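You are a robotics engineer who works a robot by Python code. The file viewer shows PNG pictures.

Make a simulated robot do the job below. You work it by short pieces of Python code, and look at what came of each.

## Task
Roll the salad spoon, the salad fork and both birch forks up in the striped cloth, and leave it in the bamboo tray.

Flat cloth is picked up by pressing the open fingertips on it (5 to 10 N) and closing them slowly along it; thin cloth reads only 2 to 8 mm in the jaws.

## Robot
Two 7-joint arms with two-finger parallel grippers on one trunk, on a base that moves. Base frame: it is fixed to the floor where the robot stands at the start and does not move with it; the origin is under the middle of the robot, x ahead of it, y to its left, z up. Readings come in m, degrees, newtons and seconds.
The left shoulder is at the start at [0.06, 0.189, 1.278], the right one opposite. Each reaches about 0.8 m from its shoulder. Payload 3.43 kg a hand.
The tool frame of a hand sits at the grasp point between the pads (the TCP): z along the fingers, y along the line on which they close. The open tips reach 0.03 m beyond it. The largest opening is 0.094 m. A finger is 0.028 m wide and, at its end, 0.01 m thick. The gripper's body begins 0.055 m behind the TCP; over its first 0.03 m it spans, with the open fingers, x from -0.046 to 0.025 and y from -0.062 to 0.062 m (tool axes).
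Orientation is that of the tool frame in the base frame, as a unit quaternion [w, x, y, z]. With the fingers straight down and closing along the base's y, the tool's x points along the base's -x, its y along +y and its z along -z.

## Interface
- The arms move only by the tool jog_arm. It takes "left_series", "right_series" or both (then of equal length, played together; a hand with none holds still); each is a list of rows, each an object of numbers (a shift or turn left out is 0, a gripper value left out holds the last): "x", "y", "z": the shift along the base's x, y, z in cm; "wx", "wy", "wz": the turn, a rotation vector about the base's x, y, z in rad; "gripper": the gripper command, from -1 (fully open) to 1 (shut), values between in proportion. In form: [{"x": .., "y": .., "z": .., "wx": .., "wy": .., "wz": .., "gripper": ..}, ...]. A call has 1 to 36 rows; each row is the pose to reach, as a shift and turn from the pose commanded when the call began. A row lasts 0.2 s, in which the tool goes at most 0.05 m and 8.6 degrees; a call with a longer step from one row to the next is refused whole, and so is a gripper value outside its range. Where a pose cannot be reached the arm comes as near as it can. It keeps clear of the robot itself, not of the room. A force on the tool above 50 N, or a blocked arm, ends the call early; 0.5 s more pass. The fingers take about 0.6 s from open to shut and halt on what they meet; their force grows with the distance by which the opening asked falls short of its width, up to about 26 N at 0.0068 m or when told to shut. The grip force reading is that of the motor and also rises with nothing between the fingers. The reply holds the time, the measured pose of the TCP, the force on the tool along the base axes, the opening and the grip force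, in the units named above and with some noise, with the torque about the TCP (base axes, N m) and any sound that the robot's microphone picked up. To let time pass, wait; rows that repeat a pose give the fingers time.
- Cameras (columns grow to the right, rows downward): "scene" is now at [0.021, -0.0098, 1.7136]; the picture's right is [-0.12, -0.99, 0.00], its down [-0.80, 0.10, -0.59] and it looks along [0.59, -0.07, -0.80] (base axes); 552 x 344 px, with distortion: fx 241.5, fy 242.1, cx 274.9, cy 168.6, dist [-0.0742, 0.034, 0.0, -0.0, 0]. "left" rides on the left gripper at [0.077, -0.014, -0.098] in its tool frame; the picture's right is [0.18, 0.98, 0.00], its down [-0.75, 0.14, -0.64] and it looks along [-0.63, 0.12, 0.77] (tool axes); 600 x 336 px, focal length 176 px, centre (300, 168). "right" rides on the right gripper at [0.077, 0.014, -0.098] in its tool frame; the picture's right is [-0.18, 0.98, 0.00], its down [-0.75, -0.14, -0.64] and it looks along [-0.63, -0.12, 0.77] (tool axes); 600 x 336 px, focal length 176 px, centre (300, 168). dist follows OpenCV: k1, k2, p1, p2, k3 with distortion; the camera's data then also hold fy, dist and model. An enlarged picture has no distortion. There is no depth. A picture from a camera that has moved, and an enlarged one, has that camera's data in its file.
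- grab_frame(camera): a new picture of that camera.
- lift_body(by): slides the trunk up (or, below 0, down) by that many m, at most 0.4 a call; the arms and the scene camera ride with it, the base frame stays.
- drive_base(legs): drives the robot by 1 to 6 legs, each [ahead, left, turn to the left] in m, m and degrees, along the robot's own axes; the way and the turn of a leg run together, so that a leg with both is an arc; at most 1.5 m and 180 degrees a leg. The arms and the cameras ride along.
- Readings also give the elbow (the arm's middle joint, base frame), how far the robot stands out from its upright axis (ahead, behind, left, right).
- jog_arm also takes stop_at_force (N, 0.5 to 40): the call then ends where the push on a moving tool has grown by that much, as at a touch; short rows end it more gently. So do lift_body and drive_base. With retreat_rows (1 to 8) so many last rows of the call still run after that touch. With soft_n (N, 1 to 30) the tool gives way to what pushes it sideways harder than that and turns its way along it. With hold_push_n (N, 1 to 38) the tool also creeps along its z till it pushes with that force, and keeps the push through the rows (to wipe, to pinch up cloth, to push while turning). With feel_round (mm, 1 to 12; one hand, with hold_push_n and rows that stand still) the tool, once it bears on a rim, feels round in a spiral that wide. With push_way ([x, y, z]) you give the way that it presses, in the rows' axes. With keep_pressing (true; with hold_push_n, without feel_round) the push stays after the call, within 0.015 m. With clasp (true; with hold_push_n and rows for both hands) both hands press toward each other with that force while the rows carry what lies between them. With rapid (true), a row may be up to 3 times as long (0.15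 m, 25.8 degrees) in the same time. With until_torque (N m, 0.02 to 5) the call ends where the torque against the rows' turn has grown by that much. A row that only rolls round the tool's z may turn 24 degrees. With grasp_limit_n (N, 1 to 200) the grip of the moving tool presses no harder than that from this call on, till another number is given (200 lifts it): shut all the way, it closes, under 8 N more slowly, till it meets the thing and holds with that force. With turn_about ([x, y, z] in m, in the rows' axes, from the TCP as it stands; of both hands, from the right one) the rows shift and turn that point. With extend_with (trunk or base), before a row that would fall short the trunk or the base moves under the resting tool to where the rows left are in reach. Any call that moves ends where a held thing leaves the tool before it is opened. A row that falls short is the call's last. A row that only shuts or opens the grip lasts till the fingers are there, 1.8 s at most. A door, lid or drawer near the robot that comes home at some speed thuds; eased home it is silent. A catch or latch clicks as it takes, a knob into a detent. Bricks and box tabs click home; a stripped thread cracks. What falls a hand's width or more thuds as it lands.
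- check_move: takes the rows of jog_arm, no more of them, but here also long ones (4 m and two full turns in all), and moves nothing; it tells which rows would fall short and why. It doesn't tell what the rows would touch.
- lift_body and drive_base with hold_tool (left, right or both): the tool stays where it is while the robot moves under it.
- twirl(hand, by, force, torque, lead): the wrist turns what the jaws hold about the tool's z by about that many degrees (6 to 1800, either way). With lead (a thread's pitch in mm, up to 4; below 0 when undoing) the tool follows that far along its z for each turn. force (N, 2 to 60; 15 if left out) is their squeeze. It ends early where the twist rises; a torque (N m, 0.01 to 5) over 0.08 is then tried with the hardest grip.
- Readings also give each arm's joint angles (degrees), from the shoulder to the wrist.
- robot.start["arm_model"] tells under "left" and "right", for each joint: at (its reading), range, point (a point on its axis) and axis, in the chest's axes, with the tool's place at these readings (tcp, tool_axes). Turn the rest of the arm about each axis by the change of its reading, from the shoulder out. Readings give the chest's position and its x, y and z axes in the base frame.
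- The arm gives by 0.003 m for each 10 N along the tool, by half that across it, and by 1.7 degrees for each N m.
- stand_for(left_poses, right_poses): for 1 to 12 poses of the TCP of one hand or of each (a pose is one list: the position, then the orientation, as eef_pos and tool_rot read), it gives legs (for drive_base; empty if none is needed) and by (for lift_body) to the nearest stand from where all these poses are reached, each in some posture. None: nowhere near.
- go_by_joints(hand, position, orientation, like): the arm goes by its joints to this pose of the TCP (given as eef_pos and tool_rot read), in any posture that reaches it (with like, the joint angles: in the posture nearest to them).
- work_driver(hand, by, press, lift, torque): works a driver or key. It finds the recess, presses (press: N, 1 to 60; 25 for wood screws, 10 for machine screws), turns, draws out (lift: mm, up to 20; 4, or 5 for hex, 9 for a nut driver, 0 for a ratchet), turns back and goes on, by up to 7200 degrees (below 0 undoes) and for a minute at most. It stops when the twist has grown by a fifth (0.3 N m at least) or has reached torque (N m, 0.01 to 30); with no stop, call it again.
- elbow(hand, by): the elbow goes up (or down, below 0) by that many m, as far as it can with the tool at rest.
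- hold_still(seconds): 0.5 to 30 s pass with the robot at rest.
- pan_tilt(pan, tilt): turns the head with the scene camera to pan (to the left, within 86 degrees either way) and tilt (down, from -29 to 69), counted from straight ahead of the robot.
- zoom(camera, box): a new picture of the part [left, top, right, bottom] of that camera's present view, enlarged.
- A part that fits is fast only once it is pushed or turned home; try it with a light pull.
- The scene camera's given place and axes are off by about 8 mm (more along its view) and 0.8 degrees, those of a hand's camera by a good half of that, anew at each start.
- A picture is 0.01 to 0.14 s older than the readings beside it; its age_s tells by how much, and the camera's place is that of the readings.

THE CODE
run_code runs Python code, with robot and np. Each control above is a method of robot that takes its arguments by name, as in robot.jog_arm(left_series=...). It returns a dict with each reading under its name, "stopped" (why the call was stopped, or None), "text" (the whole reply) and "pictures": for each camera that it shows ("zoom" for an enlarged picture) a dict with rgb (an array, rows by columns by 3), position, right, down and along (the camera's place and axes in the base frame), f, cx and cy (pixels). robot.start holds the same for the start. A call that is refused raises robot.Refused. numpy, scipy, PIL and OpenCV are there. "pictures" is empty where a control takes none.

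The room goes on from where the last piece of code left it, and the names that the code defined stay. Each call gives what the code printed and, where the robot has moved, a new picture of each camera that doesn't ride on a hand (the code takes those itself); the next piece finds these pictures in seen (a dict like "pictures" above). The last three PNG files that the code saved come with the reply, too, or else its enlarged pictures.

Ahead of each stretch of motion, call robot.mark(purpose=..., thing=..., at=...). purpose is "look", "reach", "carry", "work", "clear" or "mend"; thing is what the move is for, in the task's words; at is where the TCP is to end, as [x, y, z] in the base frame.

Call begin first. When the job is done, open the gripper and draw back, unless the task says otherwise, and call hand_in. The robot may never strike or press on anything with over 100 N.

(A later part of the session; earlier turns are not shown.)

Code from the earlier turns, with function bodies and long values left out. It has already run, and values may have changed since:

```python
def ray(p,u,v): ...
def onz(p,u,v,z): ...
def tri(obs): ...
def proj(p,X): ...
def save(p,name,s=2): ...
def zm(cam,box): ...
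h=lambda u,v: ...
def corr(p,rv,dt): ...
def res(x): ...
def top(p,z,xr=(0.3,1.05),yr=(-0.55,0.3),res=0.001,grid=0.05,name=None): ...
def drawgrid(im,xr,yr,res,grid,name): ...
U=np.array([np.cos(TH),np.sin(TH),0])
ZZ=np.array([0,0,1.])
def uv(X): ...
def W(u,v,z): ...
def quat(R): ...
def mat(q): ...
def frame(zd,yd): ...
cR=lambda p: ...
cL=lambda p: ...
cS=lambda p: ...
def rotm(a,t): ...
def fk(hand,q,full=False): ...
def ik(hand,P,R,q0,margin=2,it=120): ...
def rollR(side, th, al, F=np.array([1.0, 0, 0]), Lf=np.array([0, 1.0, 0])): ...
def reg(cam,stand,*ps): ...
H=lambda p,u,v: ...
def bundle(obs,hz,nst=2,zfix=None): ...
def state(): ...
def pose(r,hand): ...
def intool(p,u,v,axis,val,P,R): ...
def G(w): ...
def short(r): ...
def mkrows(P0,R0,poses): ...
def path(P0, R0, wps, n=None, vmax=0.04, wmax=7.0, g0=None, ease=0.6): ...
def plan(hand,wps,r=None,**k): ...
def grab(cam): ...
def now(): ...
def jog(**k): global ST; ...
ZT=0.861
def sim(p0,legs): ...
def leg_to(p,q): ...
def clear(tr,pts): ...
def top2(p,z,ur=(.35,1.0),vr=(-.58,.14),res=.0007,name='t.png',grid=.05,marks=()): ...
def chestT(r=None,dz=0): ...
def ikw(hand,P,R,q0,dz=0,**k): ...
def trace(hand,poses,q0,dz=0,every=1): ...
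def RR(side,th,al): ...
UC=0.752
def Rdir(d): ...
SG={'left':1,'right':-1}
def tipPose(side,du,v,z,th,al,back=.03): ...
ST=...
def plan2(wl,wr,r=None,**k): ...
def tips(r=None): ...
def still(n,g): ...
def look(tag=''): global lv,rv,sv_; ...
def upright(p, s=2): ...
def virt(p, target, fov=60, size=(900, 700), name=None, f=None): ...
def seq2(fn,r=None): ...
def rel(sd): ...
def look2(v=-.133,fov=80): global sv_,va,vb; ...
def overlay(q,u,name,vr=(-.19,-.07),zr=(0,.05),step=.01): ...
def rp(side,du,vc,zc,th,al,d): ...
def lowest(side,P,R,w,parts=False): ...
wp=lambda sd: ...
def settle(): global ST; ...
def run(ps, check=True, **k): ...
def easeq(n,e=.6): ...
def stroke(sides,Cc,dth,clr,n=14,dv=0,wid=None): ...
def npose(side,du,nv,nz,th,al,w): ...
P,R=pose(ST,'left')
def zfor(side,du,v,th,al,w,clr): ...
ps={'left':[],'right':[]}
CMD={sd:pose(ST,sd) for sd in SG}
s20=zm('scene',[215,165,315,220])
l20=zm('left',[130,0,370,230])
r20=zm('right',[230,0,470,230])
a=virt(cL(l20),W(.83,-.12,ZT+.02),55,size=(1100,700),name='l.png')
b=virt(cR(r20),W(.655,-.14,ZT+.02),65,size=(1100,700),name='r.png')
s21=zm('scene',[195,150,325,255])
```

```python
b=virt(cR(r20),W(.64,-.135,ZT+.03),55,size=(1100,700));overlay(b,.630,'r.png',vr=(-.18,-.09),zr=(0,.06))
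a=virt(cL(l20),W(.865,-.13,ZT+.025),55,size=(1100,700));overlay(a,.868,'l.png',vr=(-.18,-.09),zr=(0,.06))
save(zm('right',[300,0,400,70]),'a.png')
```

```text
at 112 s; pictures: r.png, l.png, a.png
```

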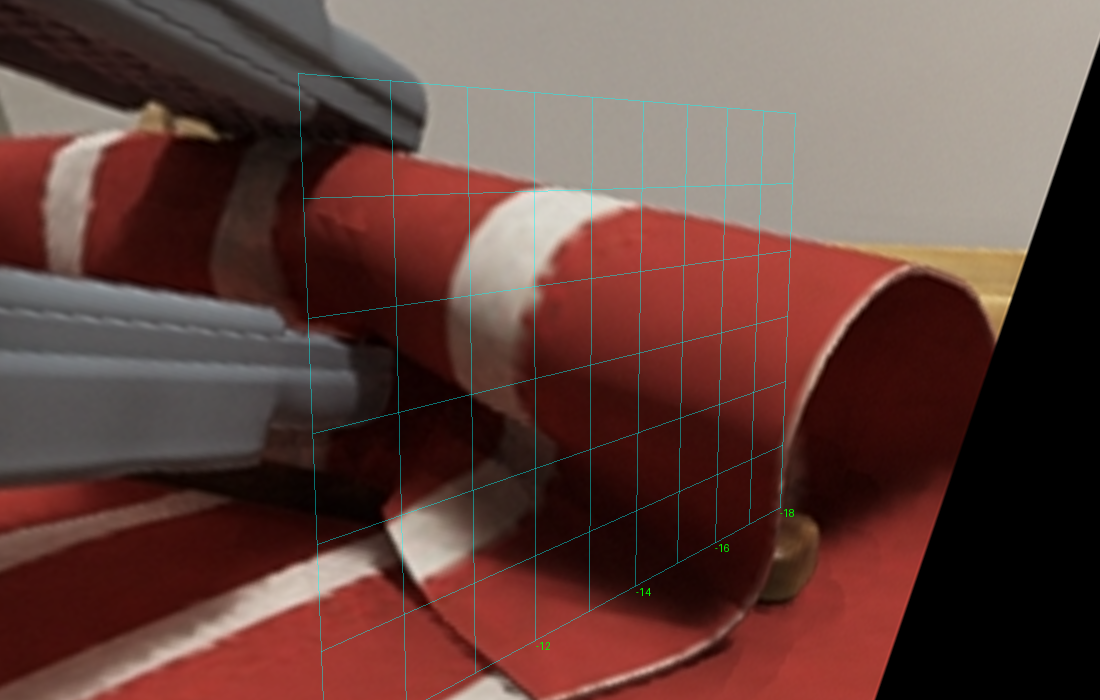

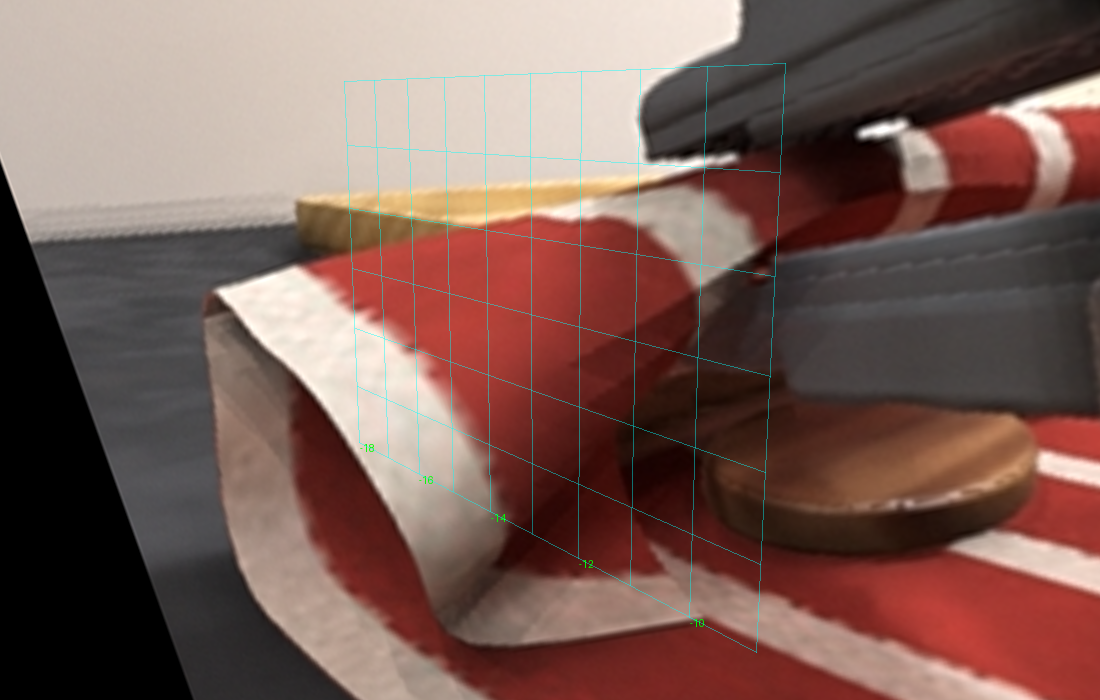

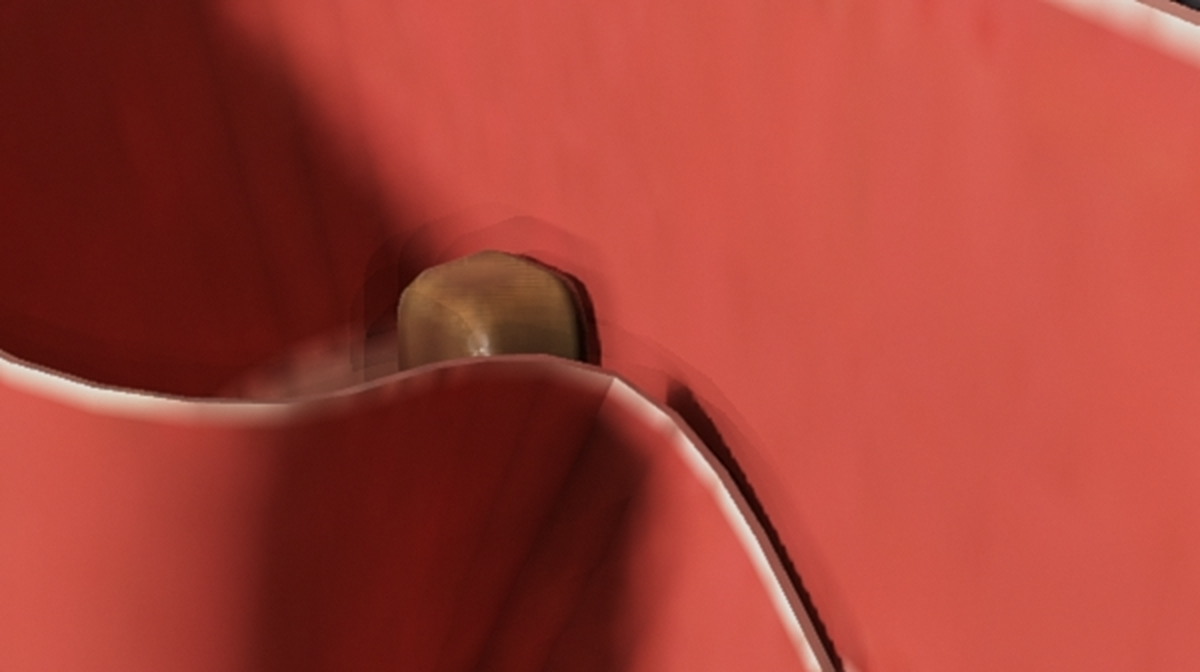

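```python
P,R=CMD['right']
robot.mark(purpose='mend',thing='fold of the striped cloth',at=[float(a) for a in P-.025*U])
ps=[(P+W(du,dv,dz),R,G(w)) for du,dv,dz,w in[(-.002,0,0,.032),(-.01,0,-.001,.033),(-.019,0,-.002,.033),(-.025,0,-.003,.032),(-.025,0,-.003,.02),(-.025,0,-.003,0),(-.025,0,-.003,0)]]
run({'right':ps},grasp_limit_n=12);look2(-.13)
```

```text
t=118.8 stopped=None
left uvz=[ 0.8393 -0.1015  0.9075] F=[-0.7, 0.1, -0.1] T=[0.03, -0.08, -0.02] w=0.0176 gf=14.2 q=[-15, 34, 84, 69, -2, -84, -87]
right uvz=[ 0.641  -0.1051  0.9055] F=[0.4, -0.5, 0.7] T=[-0.01, -0.01, 0.01] w=0.0075 gf=13.9 q=[2, 35, 84, 69, -21, -86, -89]
right joints allow a turn about the tool's z of: [260.0, -80.0]
left tip [ 0.8301 -0.1285  0.0407] th 76.5 al 15.8 w 0.0176
right tip [ 0.6511 -0.1314  0.0387] th 77.2 al 20.3 w 0.0075
at 119 s; pictures: scene, l.png, r.png, s.png
```

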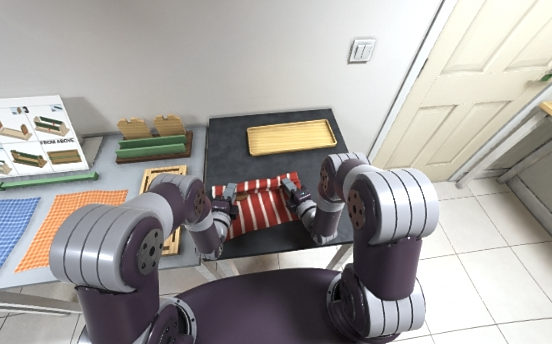

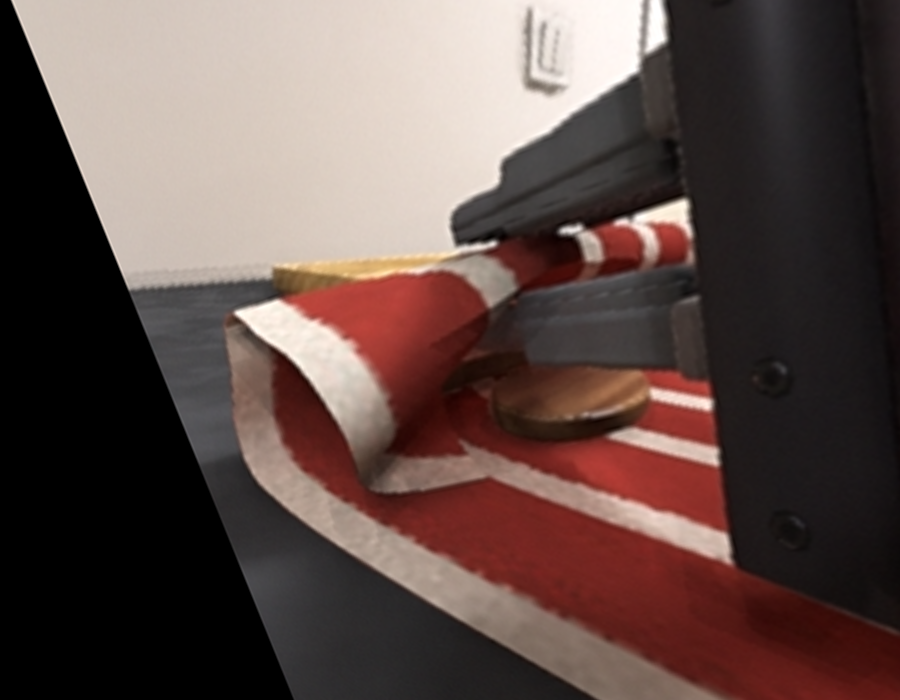

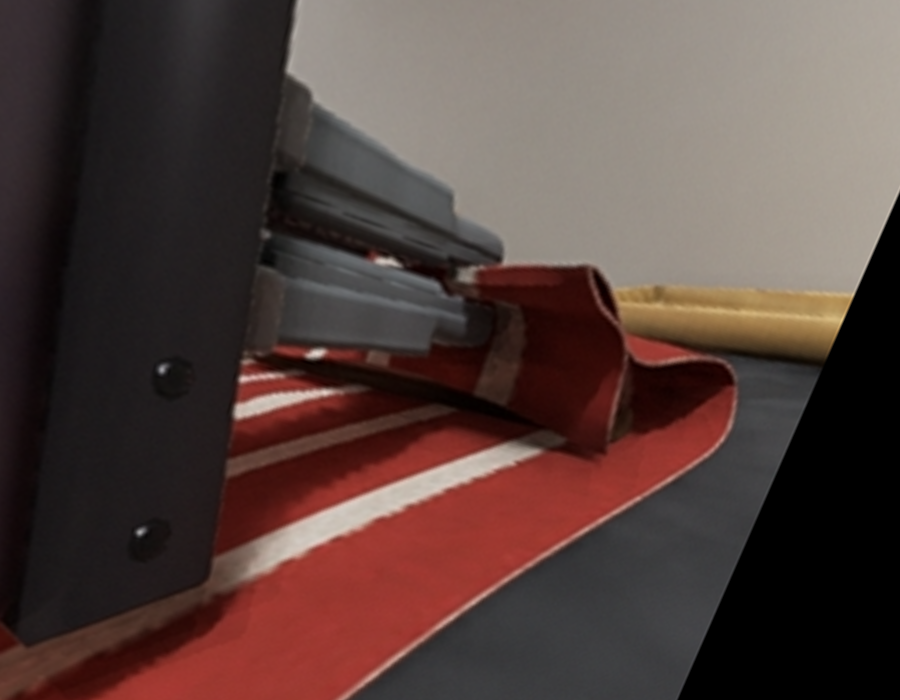

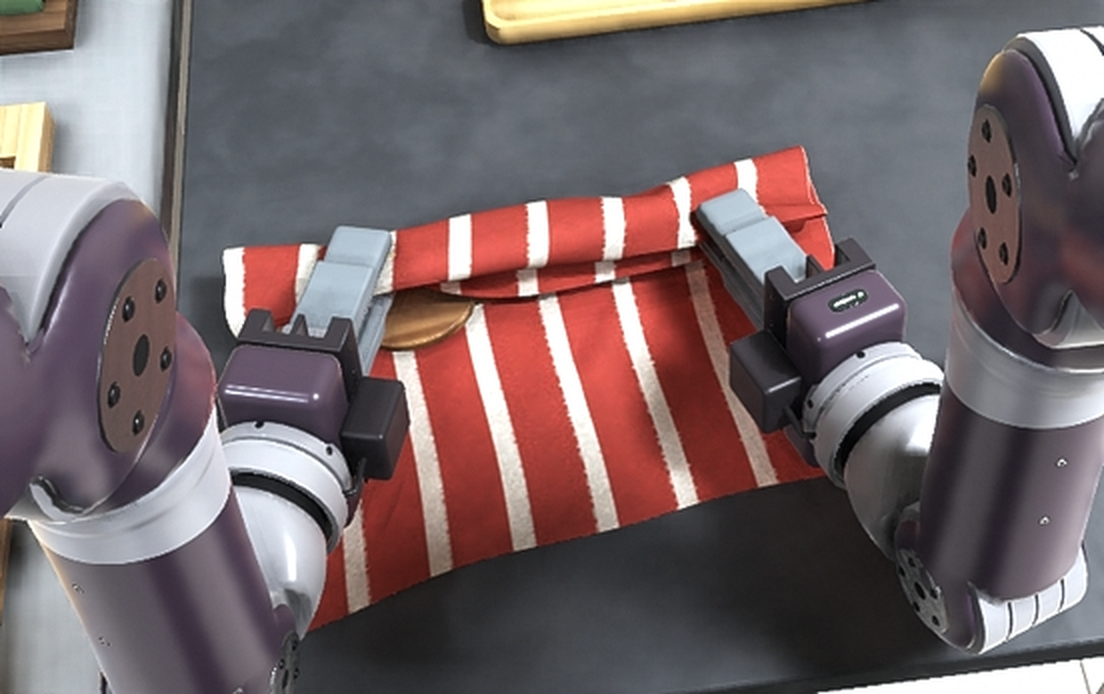

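```python
P,R=CMD['left']
robot.mark(purpose='mend',thing='fold of the striped cloth',at=[float(a) for a in P+.024*U])
ps=[(P+W(du,dv,dz),R,G(w)) for du,dv,dz,w in[(0,0,0,.025),(.007,-.001,-.001,.026),(.017,-.002,-.002,.026),(.025,-.002,-.003,.024),(.025,-.002,-.003,0),(.025,-.002,-.003,0)]]
run({'left':ps},grasp_limit_n=12);look2(-.13)
```

```text
t=121.6 stopped=None
left uvz=[ 0.8646 -0.1049  0.9057] F=[-0.6, 0.2, -0.6] T=[0.03, 0.0, 0.02] w=0.0071 gf=17.1 q=[-9, 35, 84, 69, -9, -84, -88]
right uvz=[ 0.6411 -0.105   0.9055] F=[-0.5, -0.9, -0.4] T=[0.05, -0.01, -0.01] w=0.0075 gf=13.2 q=[2, 35, 84, 69, -21, -86, -89]
left joints allow a turn about the tool's z of: [80.0, -260.0]
left tip [ 0.8554 -0.13    0.0381] th 76.4 al 15.9 w 0.0071
right tip [ 0.6513 -0.1314  0.0387] th 77.2 al 20.3 w 0.0075
at 122 s; pictures: scene, l.png, r.png, s.png
```

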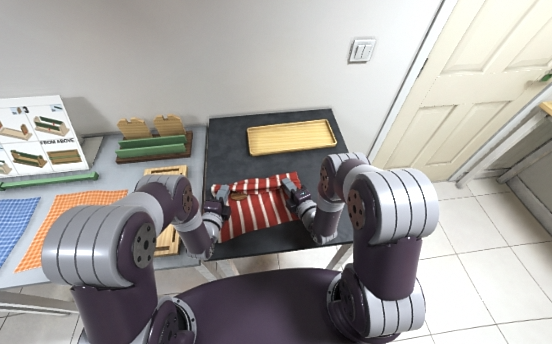

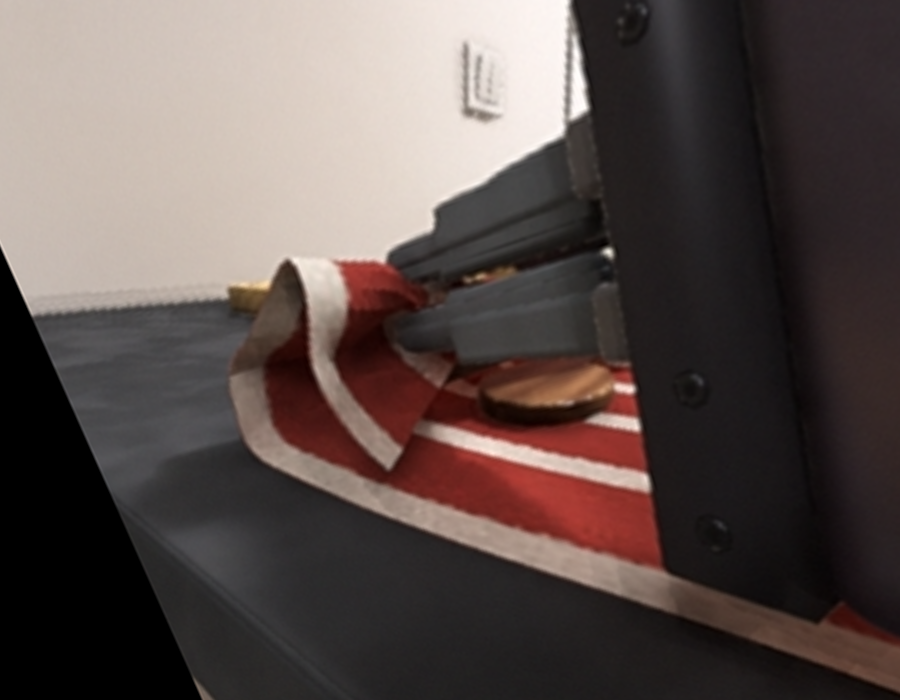

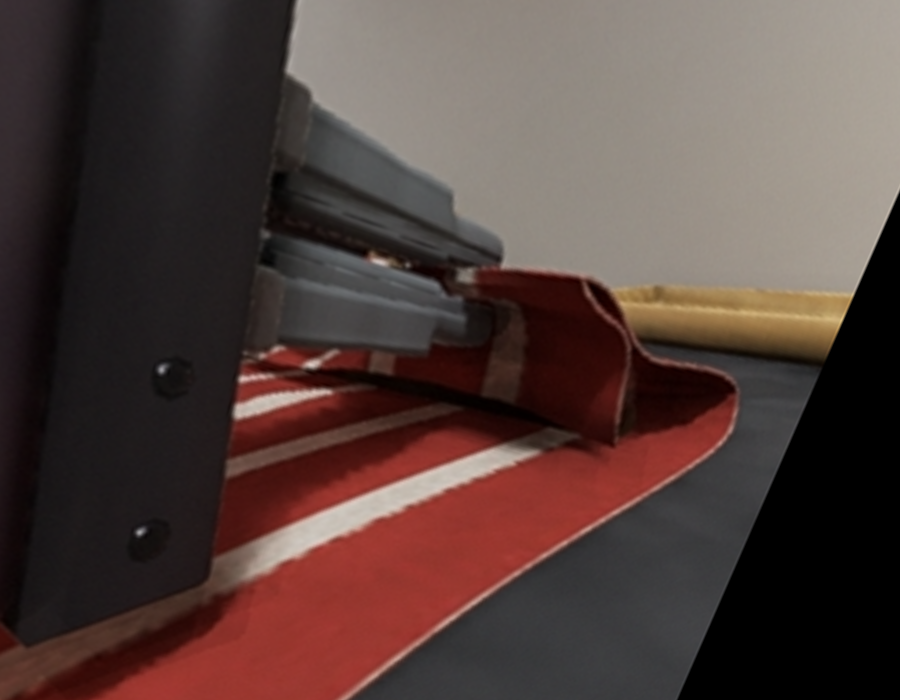

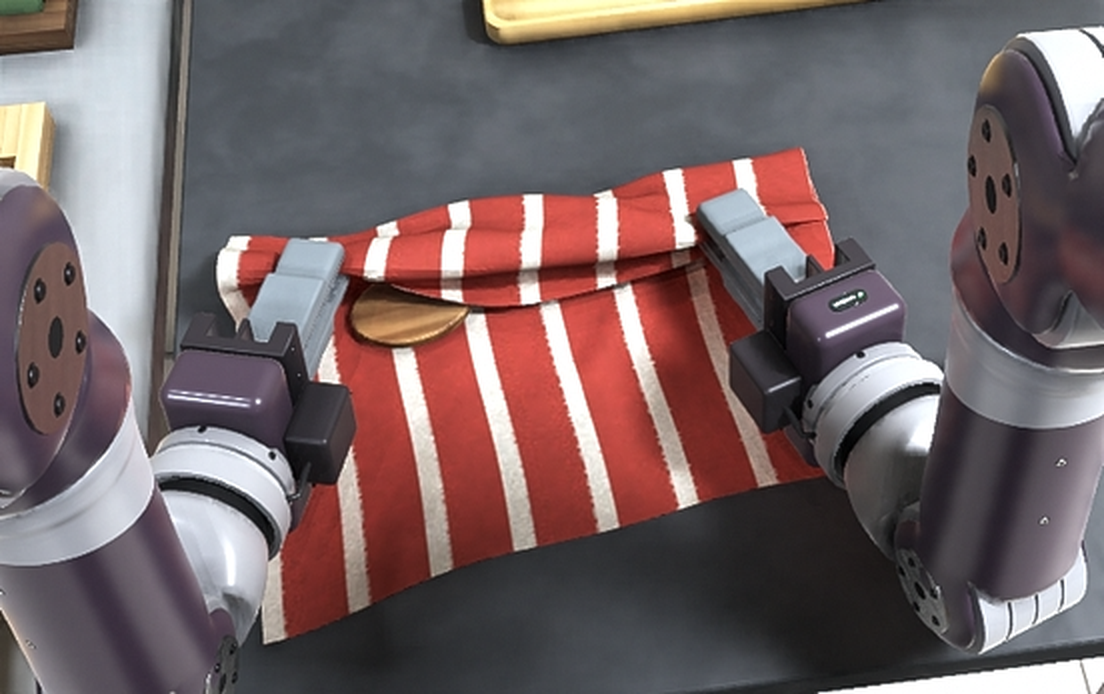

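```python
def tp(side,u,v,z,th,al,g=None):
    return (*tipPose(side,SG[side]*(u-UC),v,z,th,al),g)
def path2(wl,wr,g0=(None,None),**k):
    a=path(*CMD['left'],wl,g0=g0[0],**k);b=path(*CMD['right'],wr,g0=g0[1],**k);n=max(len(a),len(b));k=dict(k,n=n)
    return {'left':path(*CMD['left'],wl,g0=g0[0],**k),'right':path(*CMD['right'],wr,g0=g0[1],**k)}
wl=[tp('left',*a) for a in[(.855,-.135,.052,60,18),(.856,-.15,.063,40,20),(.858,-.175,.06,22,20),(.860,-.198,.043,10,20),(.862,-.211,.02,5,20)]]
wr=[tp('right',*a) for a in[(.651,-.137,.054,60,20),(.652,-.157,.067,40,20),(.654,-.19,.068,22,20),(.657,-.222,.05,10,20),(.659,-.242,.02,5,20)]]
robot.mark(purpose='mend',thing='opening the fold of the striped cloth',at=[float(a) for a in wr[-1][0]])
run(path2(wl,wr,vmax=.016,wmax=5.5));look2(-.17,85)
```

```text
t=125.8 stopped=None
left uvz=[ 0.8721 -0.212   0.9069] F=[-0.2, 0.9, -0.3] T=[0.01, 0.04, 0.01] w=0.0066 gf=16.5 q=[-2, 68, -5, 81, -144, -36, 61]
right uvz=[ 0.6475 -0.2394  0.9087] F=[1.0, -0.1, 0.3] T=[-0.01, -0.03, -0.02] w=0.0076 gf=14.3 q=[0, 71, -6, 75, -147, -39, 64]
left joints allow a turn about the tool's z of: [230.0, -110.0]
right joints allow a turn about the tool's z of: [100.0, -230.0]
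left tip [ 0.8606 -0.2148  0.02  ] th 5.2 al 19.9 w 0.0066
right tip [ 0.6595 -0.2406  0.0166] th 5.6 al 19.9 w 0.0076
at 128 s; pictures: scene, l.png, r.png, s.png
```

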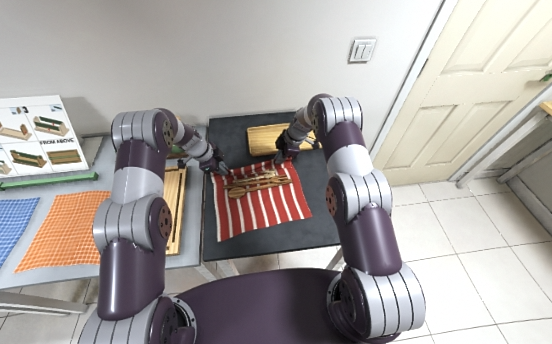

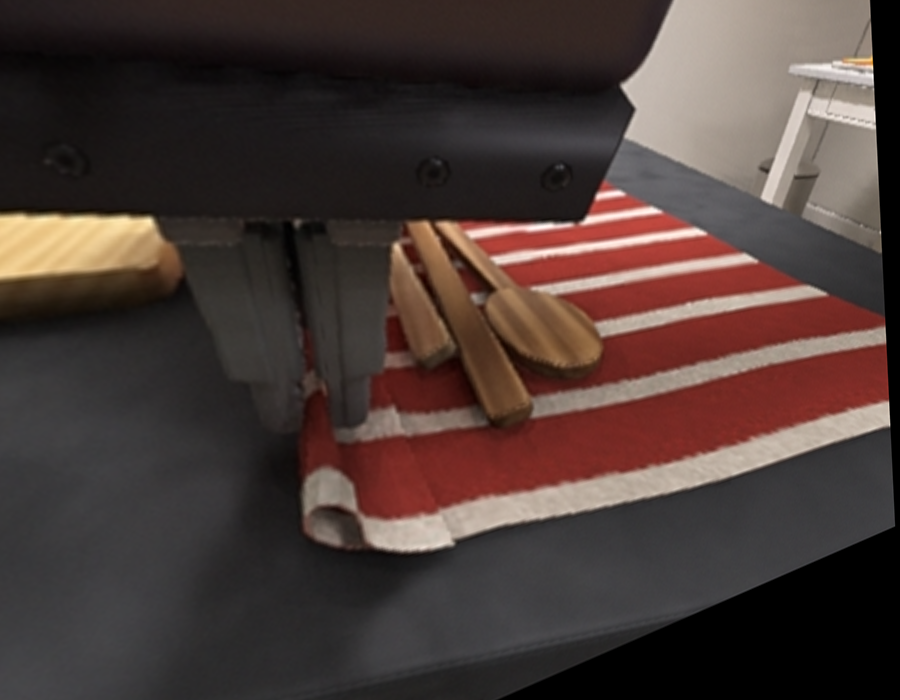

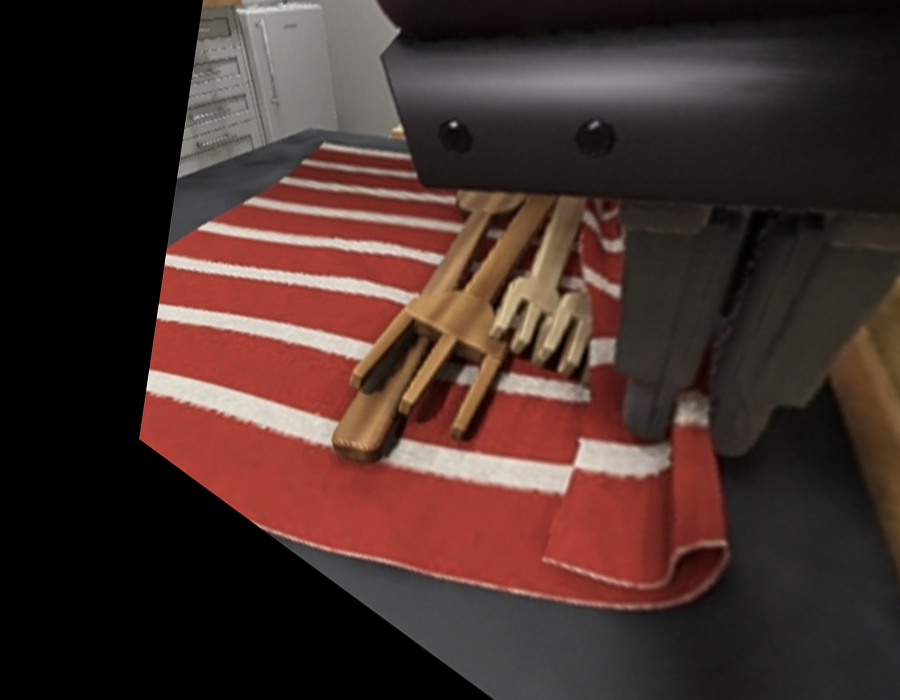

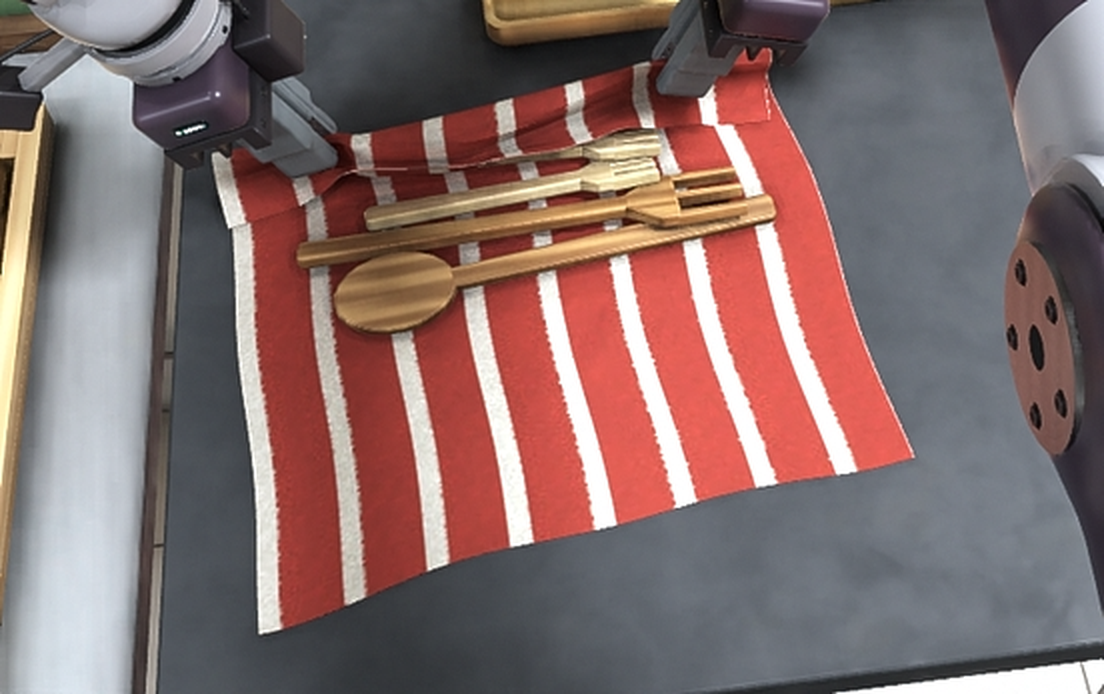

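```python
s22=zm('scene',[195,140,325,250]);top2(cS(s22),ZT+.008,ur=(.55,.95),vr=(-.32,.1),res=.0005,name='t.png',grid=.02);
save(zm('scene',[215,155,305,205]),'s.png')
```

```text
at 133 s; pictures: t.png, s.png
```

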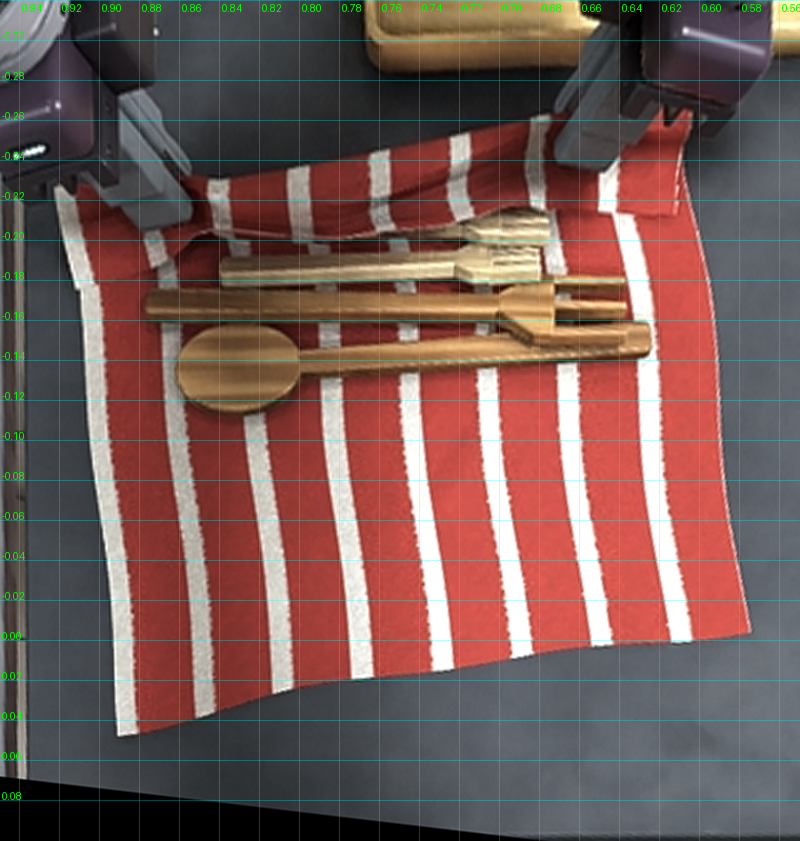

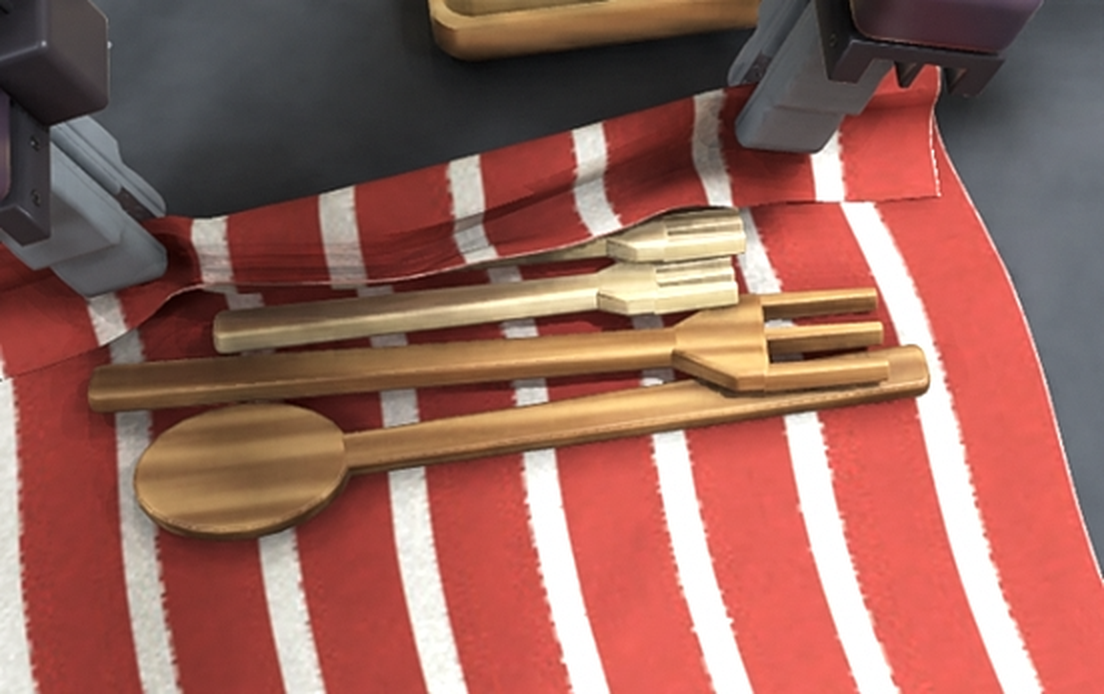

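```python
settle();tips()
robot.mark(purpose='mend',thing='squaring the striped cloth',at=[float(a) for a in tp('right',.622,-.027,.005,0,20)[0]])
wl=[tp('left',*a) for a in[(.862,-.215,.02,5,20,G(.018)),(.862,-.228,.03,5,20,G(.024)),(.862,-.222,.062,5,20,G(.024)),(.858,-.08,.065,0,20,G(.012)),(.853,.008,.04,0,20,G(.008)),(.853,.014,.012,0,20,G(.008))]]
wr=[tp('right',*a) for a in[(.659,-.243,.02,5,20,G(.018)),(.659,-.252,.032,5,20,G(.024)),(.657,-.245,.064,5,20,G(.024)),(.64,-.11,.065,0,20,G(.012)),(.623,-.033,.04,0,20,G(.008)),(.622,-.027,.012,0,20,G(.008))]]
ps=path2(wl[1:],wr[1:],g0=(G(.018),G(.018)),vmax=.028)
ps['left']=[wl[0],wl[0]]+ps['left'];ps['right']=[wr[0],wr[0]]+ps['right']
run(ps)
s22=zm('scene',[195,140,325,250]);top2(cS(s22),ZT+.004,ur=(.55,.95),vr=(-.32,.1),res=.0005,name='t.png',grid=.02);
save(grab('left'),'l.png');save(grab('right'),'r.png')
```

```text
left tip [ 0.8607 -0.2149  0.0199] th 5.2 al 19.9 w 0.0066
right tip [ 0.6588 -0.2403  0.0185] th 4.9 al 20.0 w 0.0076
t=140.2 stopped=None
left uvz=[0.8637 0.011  0.9008] F=[0.5, 0.3, 0.0] T=[-0.02, 0.04, 0.02] w=0.0098 gf=0.1 q=[-4, 34, 32, 113, -89, -20, 3]
right uvz=[ 0.6098 -0.0301  0.9033] F=[0.0, 0.2, 0.3] T=[-0.04, 0.0, 0.0] w=0.0089 gf=0.1 q=[7, 42, 21, 113, -108, -21, 13]
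left joints allow a turn about the tool's z of: [220.0, -180.0]
right joints allow a turn about the tool's z of: [160.0, -220.0]
left tip [0.8525 0.0108 0.0134] th -0.1 al 19.8 w 0.0098
right tip [ 0.6204 -0.0288  0.0126] th 0.2 al 20.1 w 0.0089
at 143 s; pictures: scene, t.png, l.png, r.png
```

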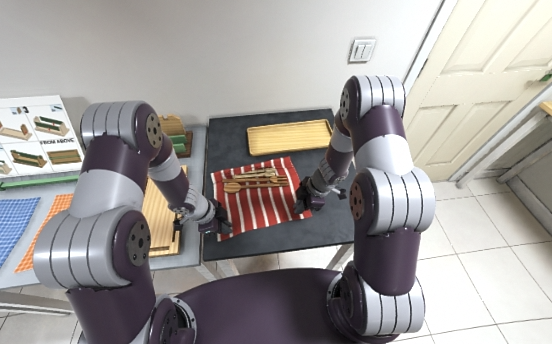

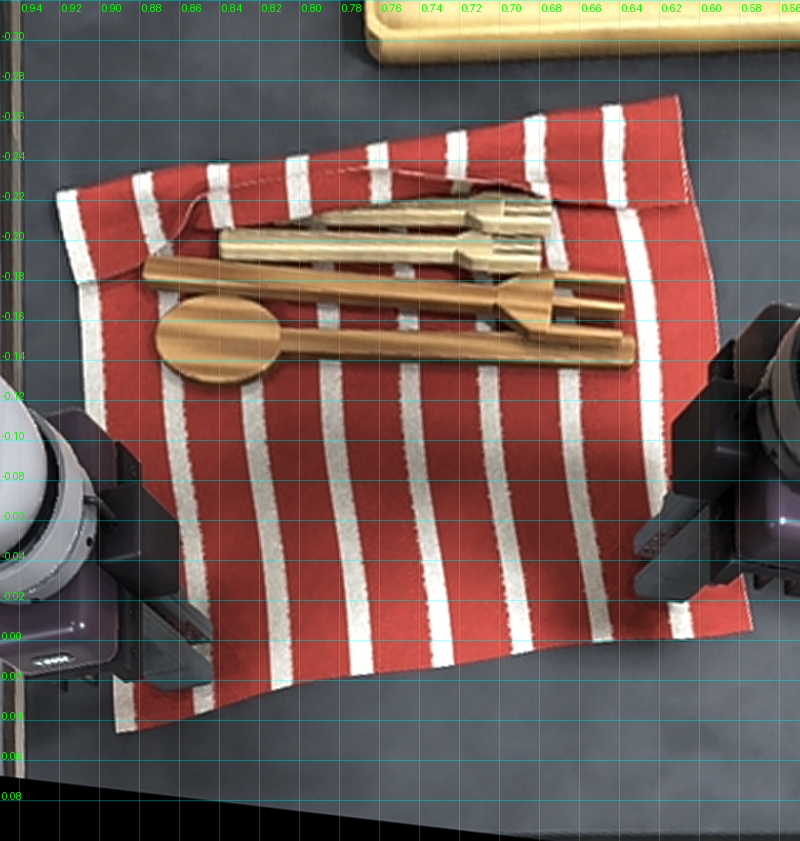

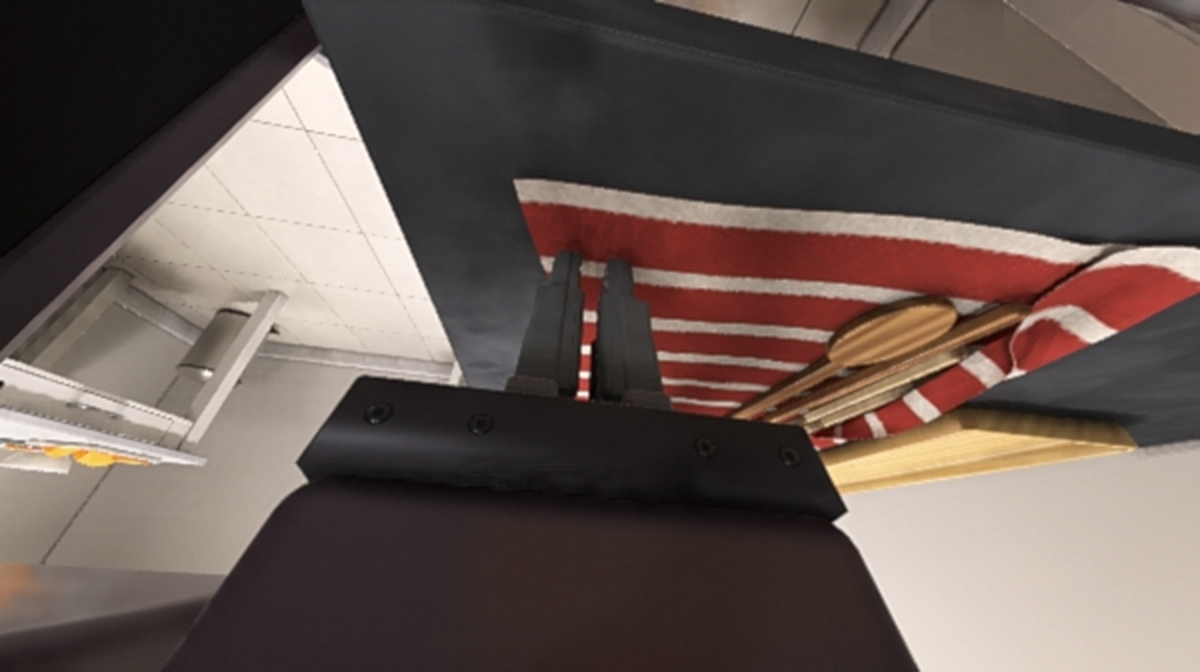

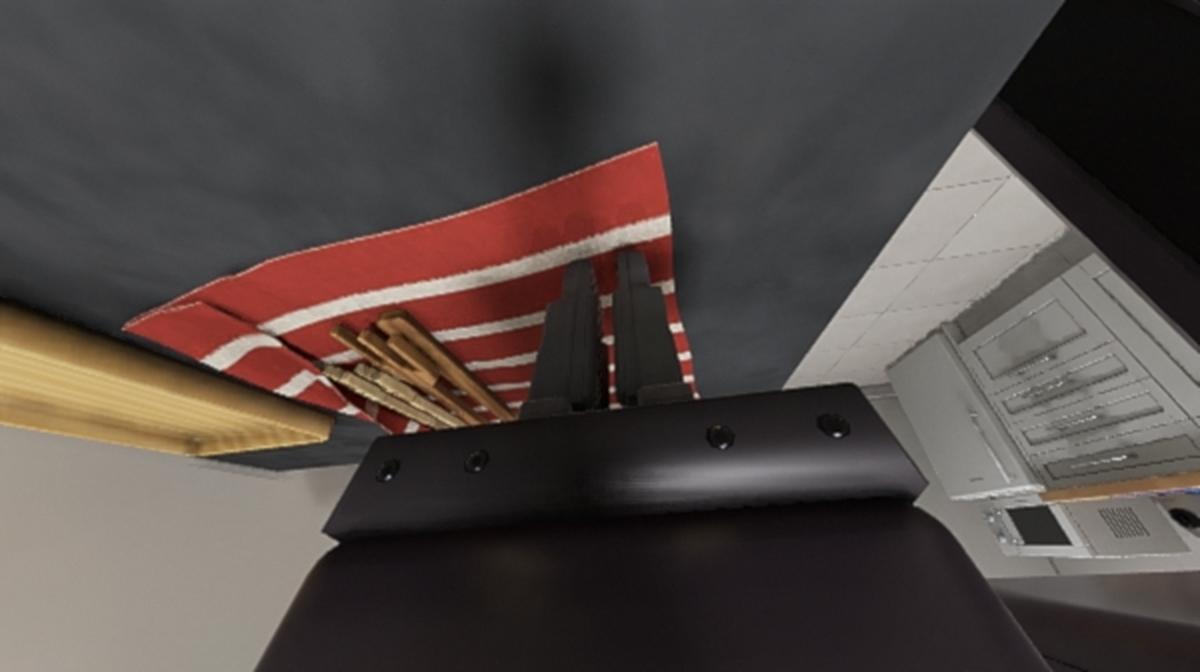

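```python
save(zm('scene',[222,160,282,197]),'s.png');save(zm('left',[400,130,560,230]),'l.png');save(zm('right',[110,140,250,225]),'r.png')
```

```text
at 148 s; pictures: s.png, l.png, r.png
```

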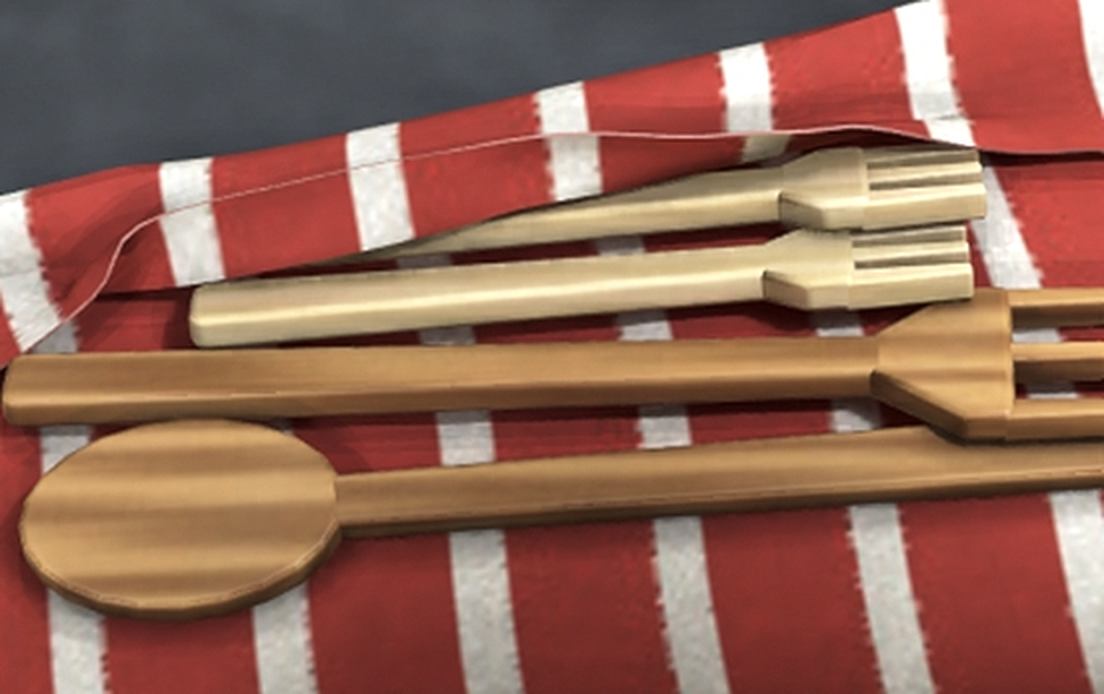

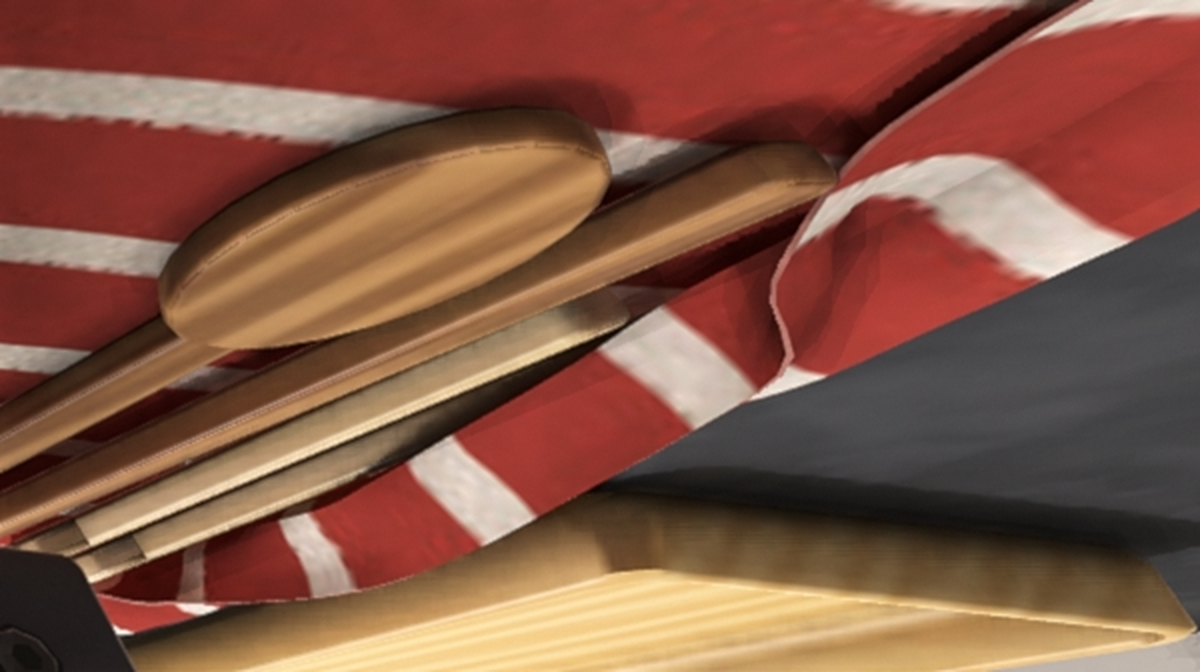

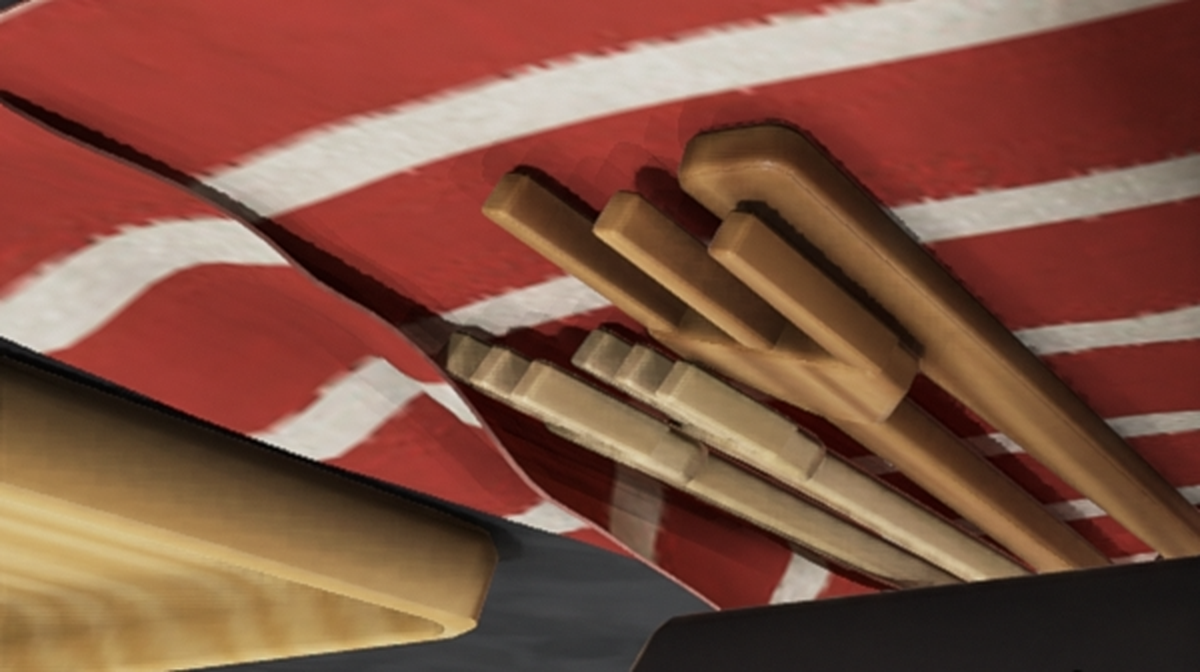

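```python
settle();CMD={sd:pose(ST,sd) for sd in SG}
D={'left':W(.020,.020,0),'right':W(.015,.062,0)}
ps={sd:[(CMD[sd][0]-dz*ZZ,CMD[sd][1],None) for dz in(.003,.005,.005,.005)]+[(CMD[sd][0]-.005*ZZ+D[sd]*a,CMD[sd][1],None) for a in easeq(9)] for sd in SG}
robot.mark(purpose='mend',thing='squaring the striped cloth',at=[float(a) for a in ps['right'][-1][0]])
run(ps,hold_push_n=4,push_way=[0,0,-1])
s22=zm('scene',[195,140,325,250]);top2(cS(s22),ZT+.004,ur=(.55,.95),vr=(-.32,.1),res=.0005,name='t.png',grid=.02);
```

```text
t=154.9 stopped=None
left uvz=[0.8838 0.0312 0.8939] F=[-2.2, -0.3, 3.5] T=[-0.03, 0.03, 0.01] w=0.0076 gf=0.2 q=[0, 31, 39, 112, -85, -20, -6]
right uvz=[0.6252 0.0323 0.8933] F=[2.3, -1.2, 2.8] T=[-0.02, 0.01, 0.04] w=0.0077 gf=0.1 q=[5, 29, 42, 112, -84, -20, -10]
left joints allow a turn about the tool's z of: [220.0, -200.0]
right joints allow a turn about the tool's z of: [200.0, -210.0]
left tip [0.8719 0.029  0.0063] th -0.1 al 19.9 w 0.0076
right tip [0.6357 0.0325 0.0043] th 0.3 al 20.1 w 0.0077
at 156 s; pictures: scene, t.png
```

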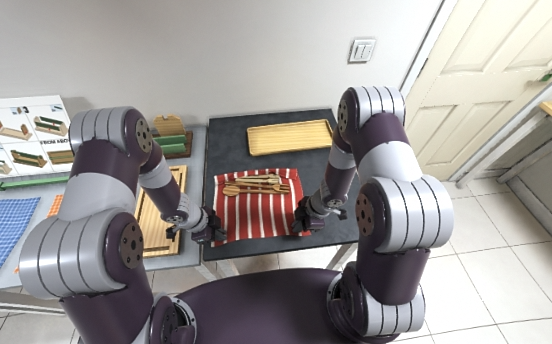

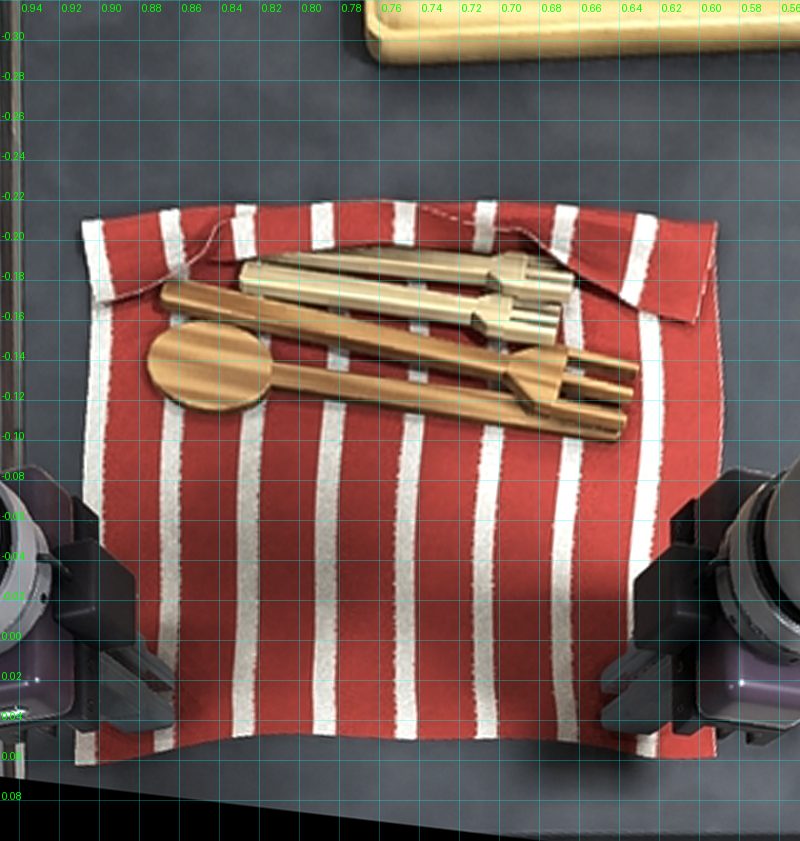

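```python
def ypose(side,u,v,z,th,al,psi,g=None):
    R=rotm(ZZ,np.radians(psi))@RR(side,th,al);return (W(u,v,ZT+z)-.03*R[:,2],R,g)
CMD={sd:(pose(ST,sd)[0]-.001*ZZ,pose(ST,sd)[1]) for sd in SG}
wl=[tp('left',.874,.029,.03,0,20,G(.008)),tp('left',.93,-.02,.11,0,22,G(.03))]
wr=[tp('right',.636,.03,.03,0,20,G(.008)),ypose('right',.72,-.06,.06,0,20,-4,G(.024)),ypose('right',.782,-.124,.04,0,20,-7.4,G(.026))]
robot.mark(purpose='mend',thing='salad spoon',at=[float(a) for a in ypose('right',.785,-.125,.007,0,20,-7.4)[0]])
run(path2(wl,wr,g0=(G(.008),G(.008)),vmax=.03))
def lookR(u,v,z=.009,du=.13,dv=.07):
    global rv,sv_
    rv=zm('right',[130,0,470,230]);save(rv,'r.png');sv_=zm('scene',[205,155,315,235])
    top2(cS(sv_),ZT+z,ur=(.6,.9),vr=(-.23,0),res=.0003,name='t.png',grid=.02)
    top2(cR(rv),ZT+z,ur=(u-du,u+du),vr=(v-dv,v+dv),res=.00025,name='a.png',grid=.01)
lookR(.76,-.14)
```

```text
t=159.8 stopped=None
left uvz=[ 0.9397 -0.0196  0.9977] F=[-0.3, -0.5, 0.5] T=[0.04, -0.02, 0.0] w=0.0305 gf=0.1 q=[11, 33, 6, 125, -133, -30, 34]
right uvz=[ 0.7715 -0.1229  0.9292] F=[-0.3, 0.1, 0.6] T=[-0.01, 0.04, 0.0] w=0.0255 gf=0.1 q=[-17, 56, -2, 101, -131, -24, 70]
left joints allow a turn about the tool's z of: [210.0, -140.0]
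right joints allow a turn about the tool's z of: [100.0, -250.0]
left tip [ 0.9275 -0.0209  0.1096] th 0.2 al 22.4 w 0.0305
right tip [ 0.7818 -0.1233  0.0411] th 2.4 al 19.8 w 0.0255
at 162 s; pictures: scene, r.png, t.png, a.png
```

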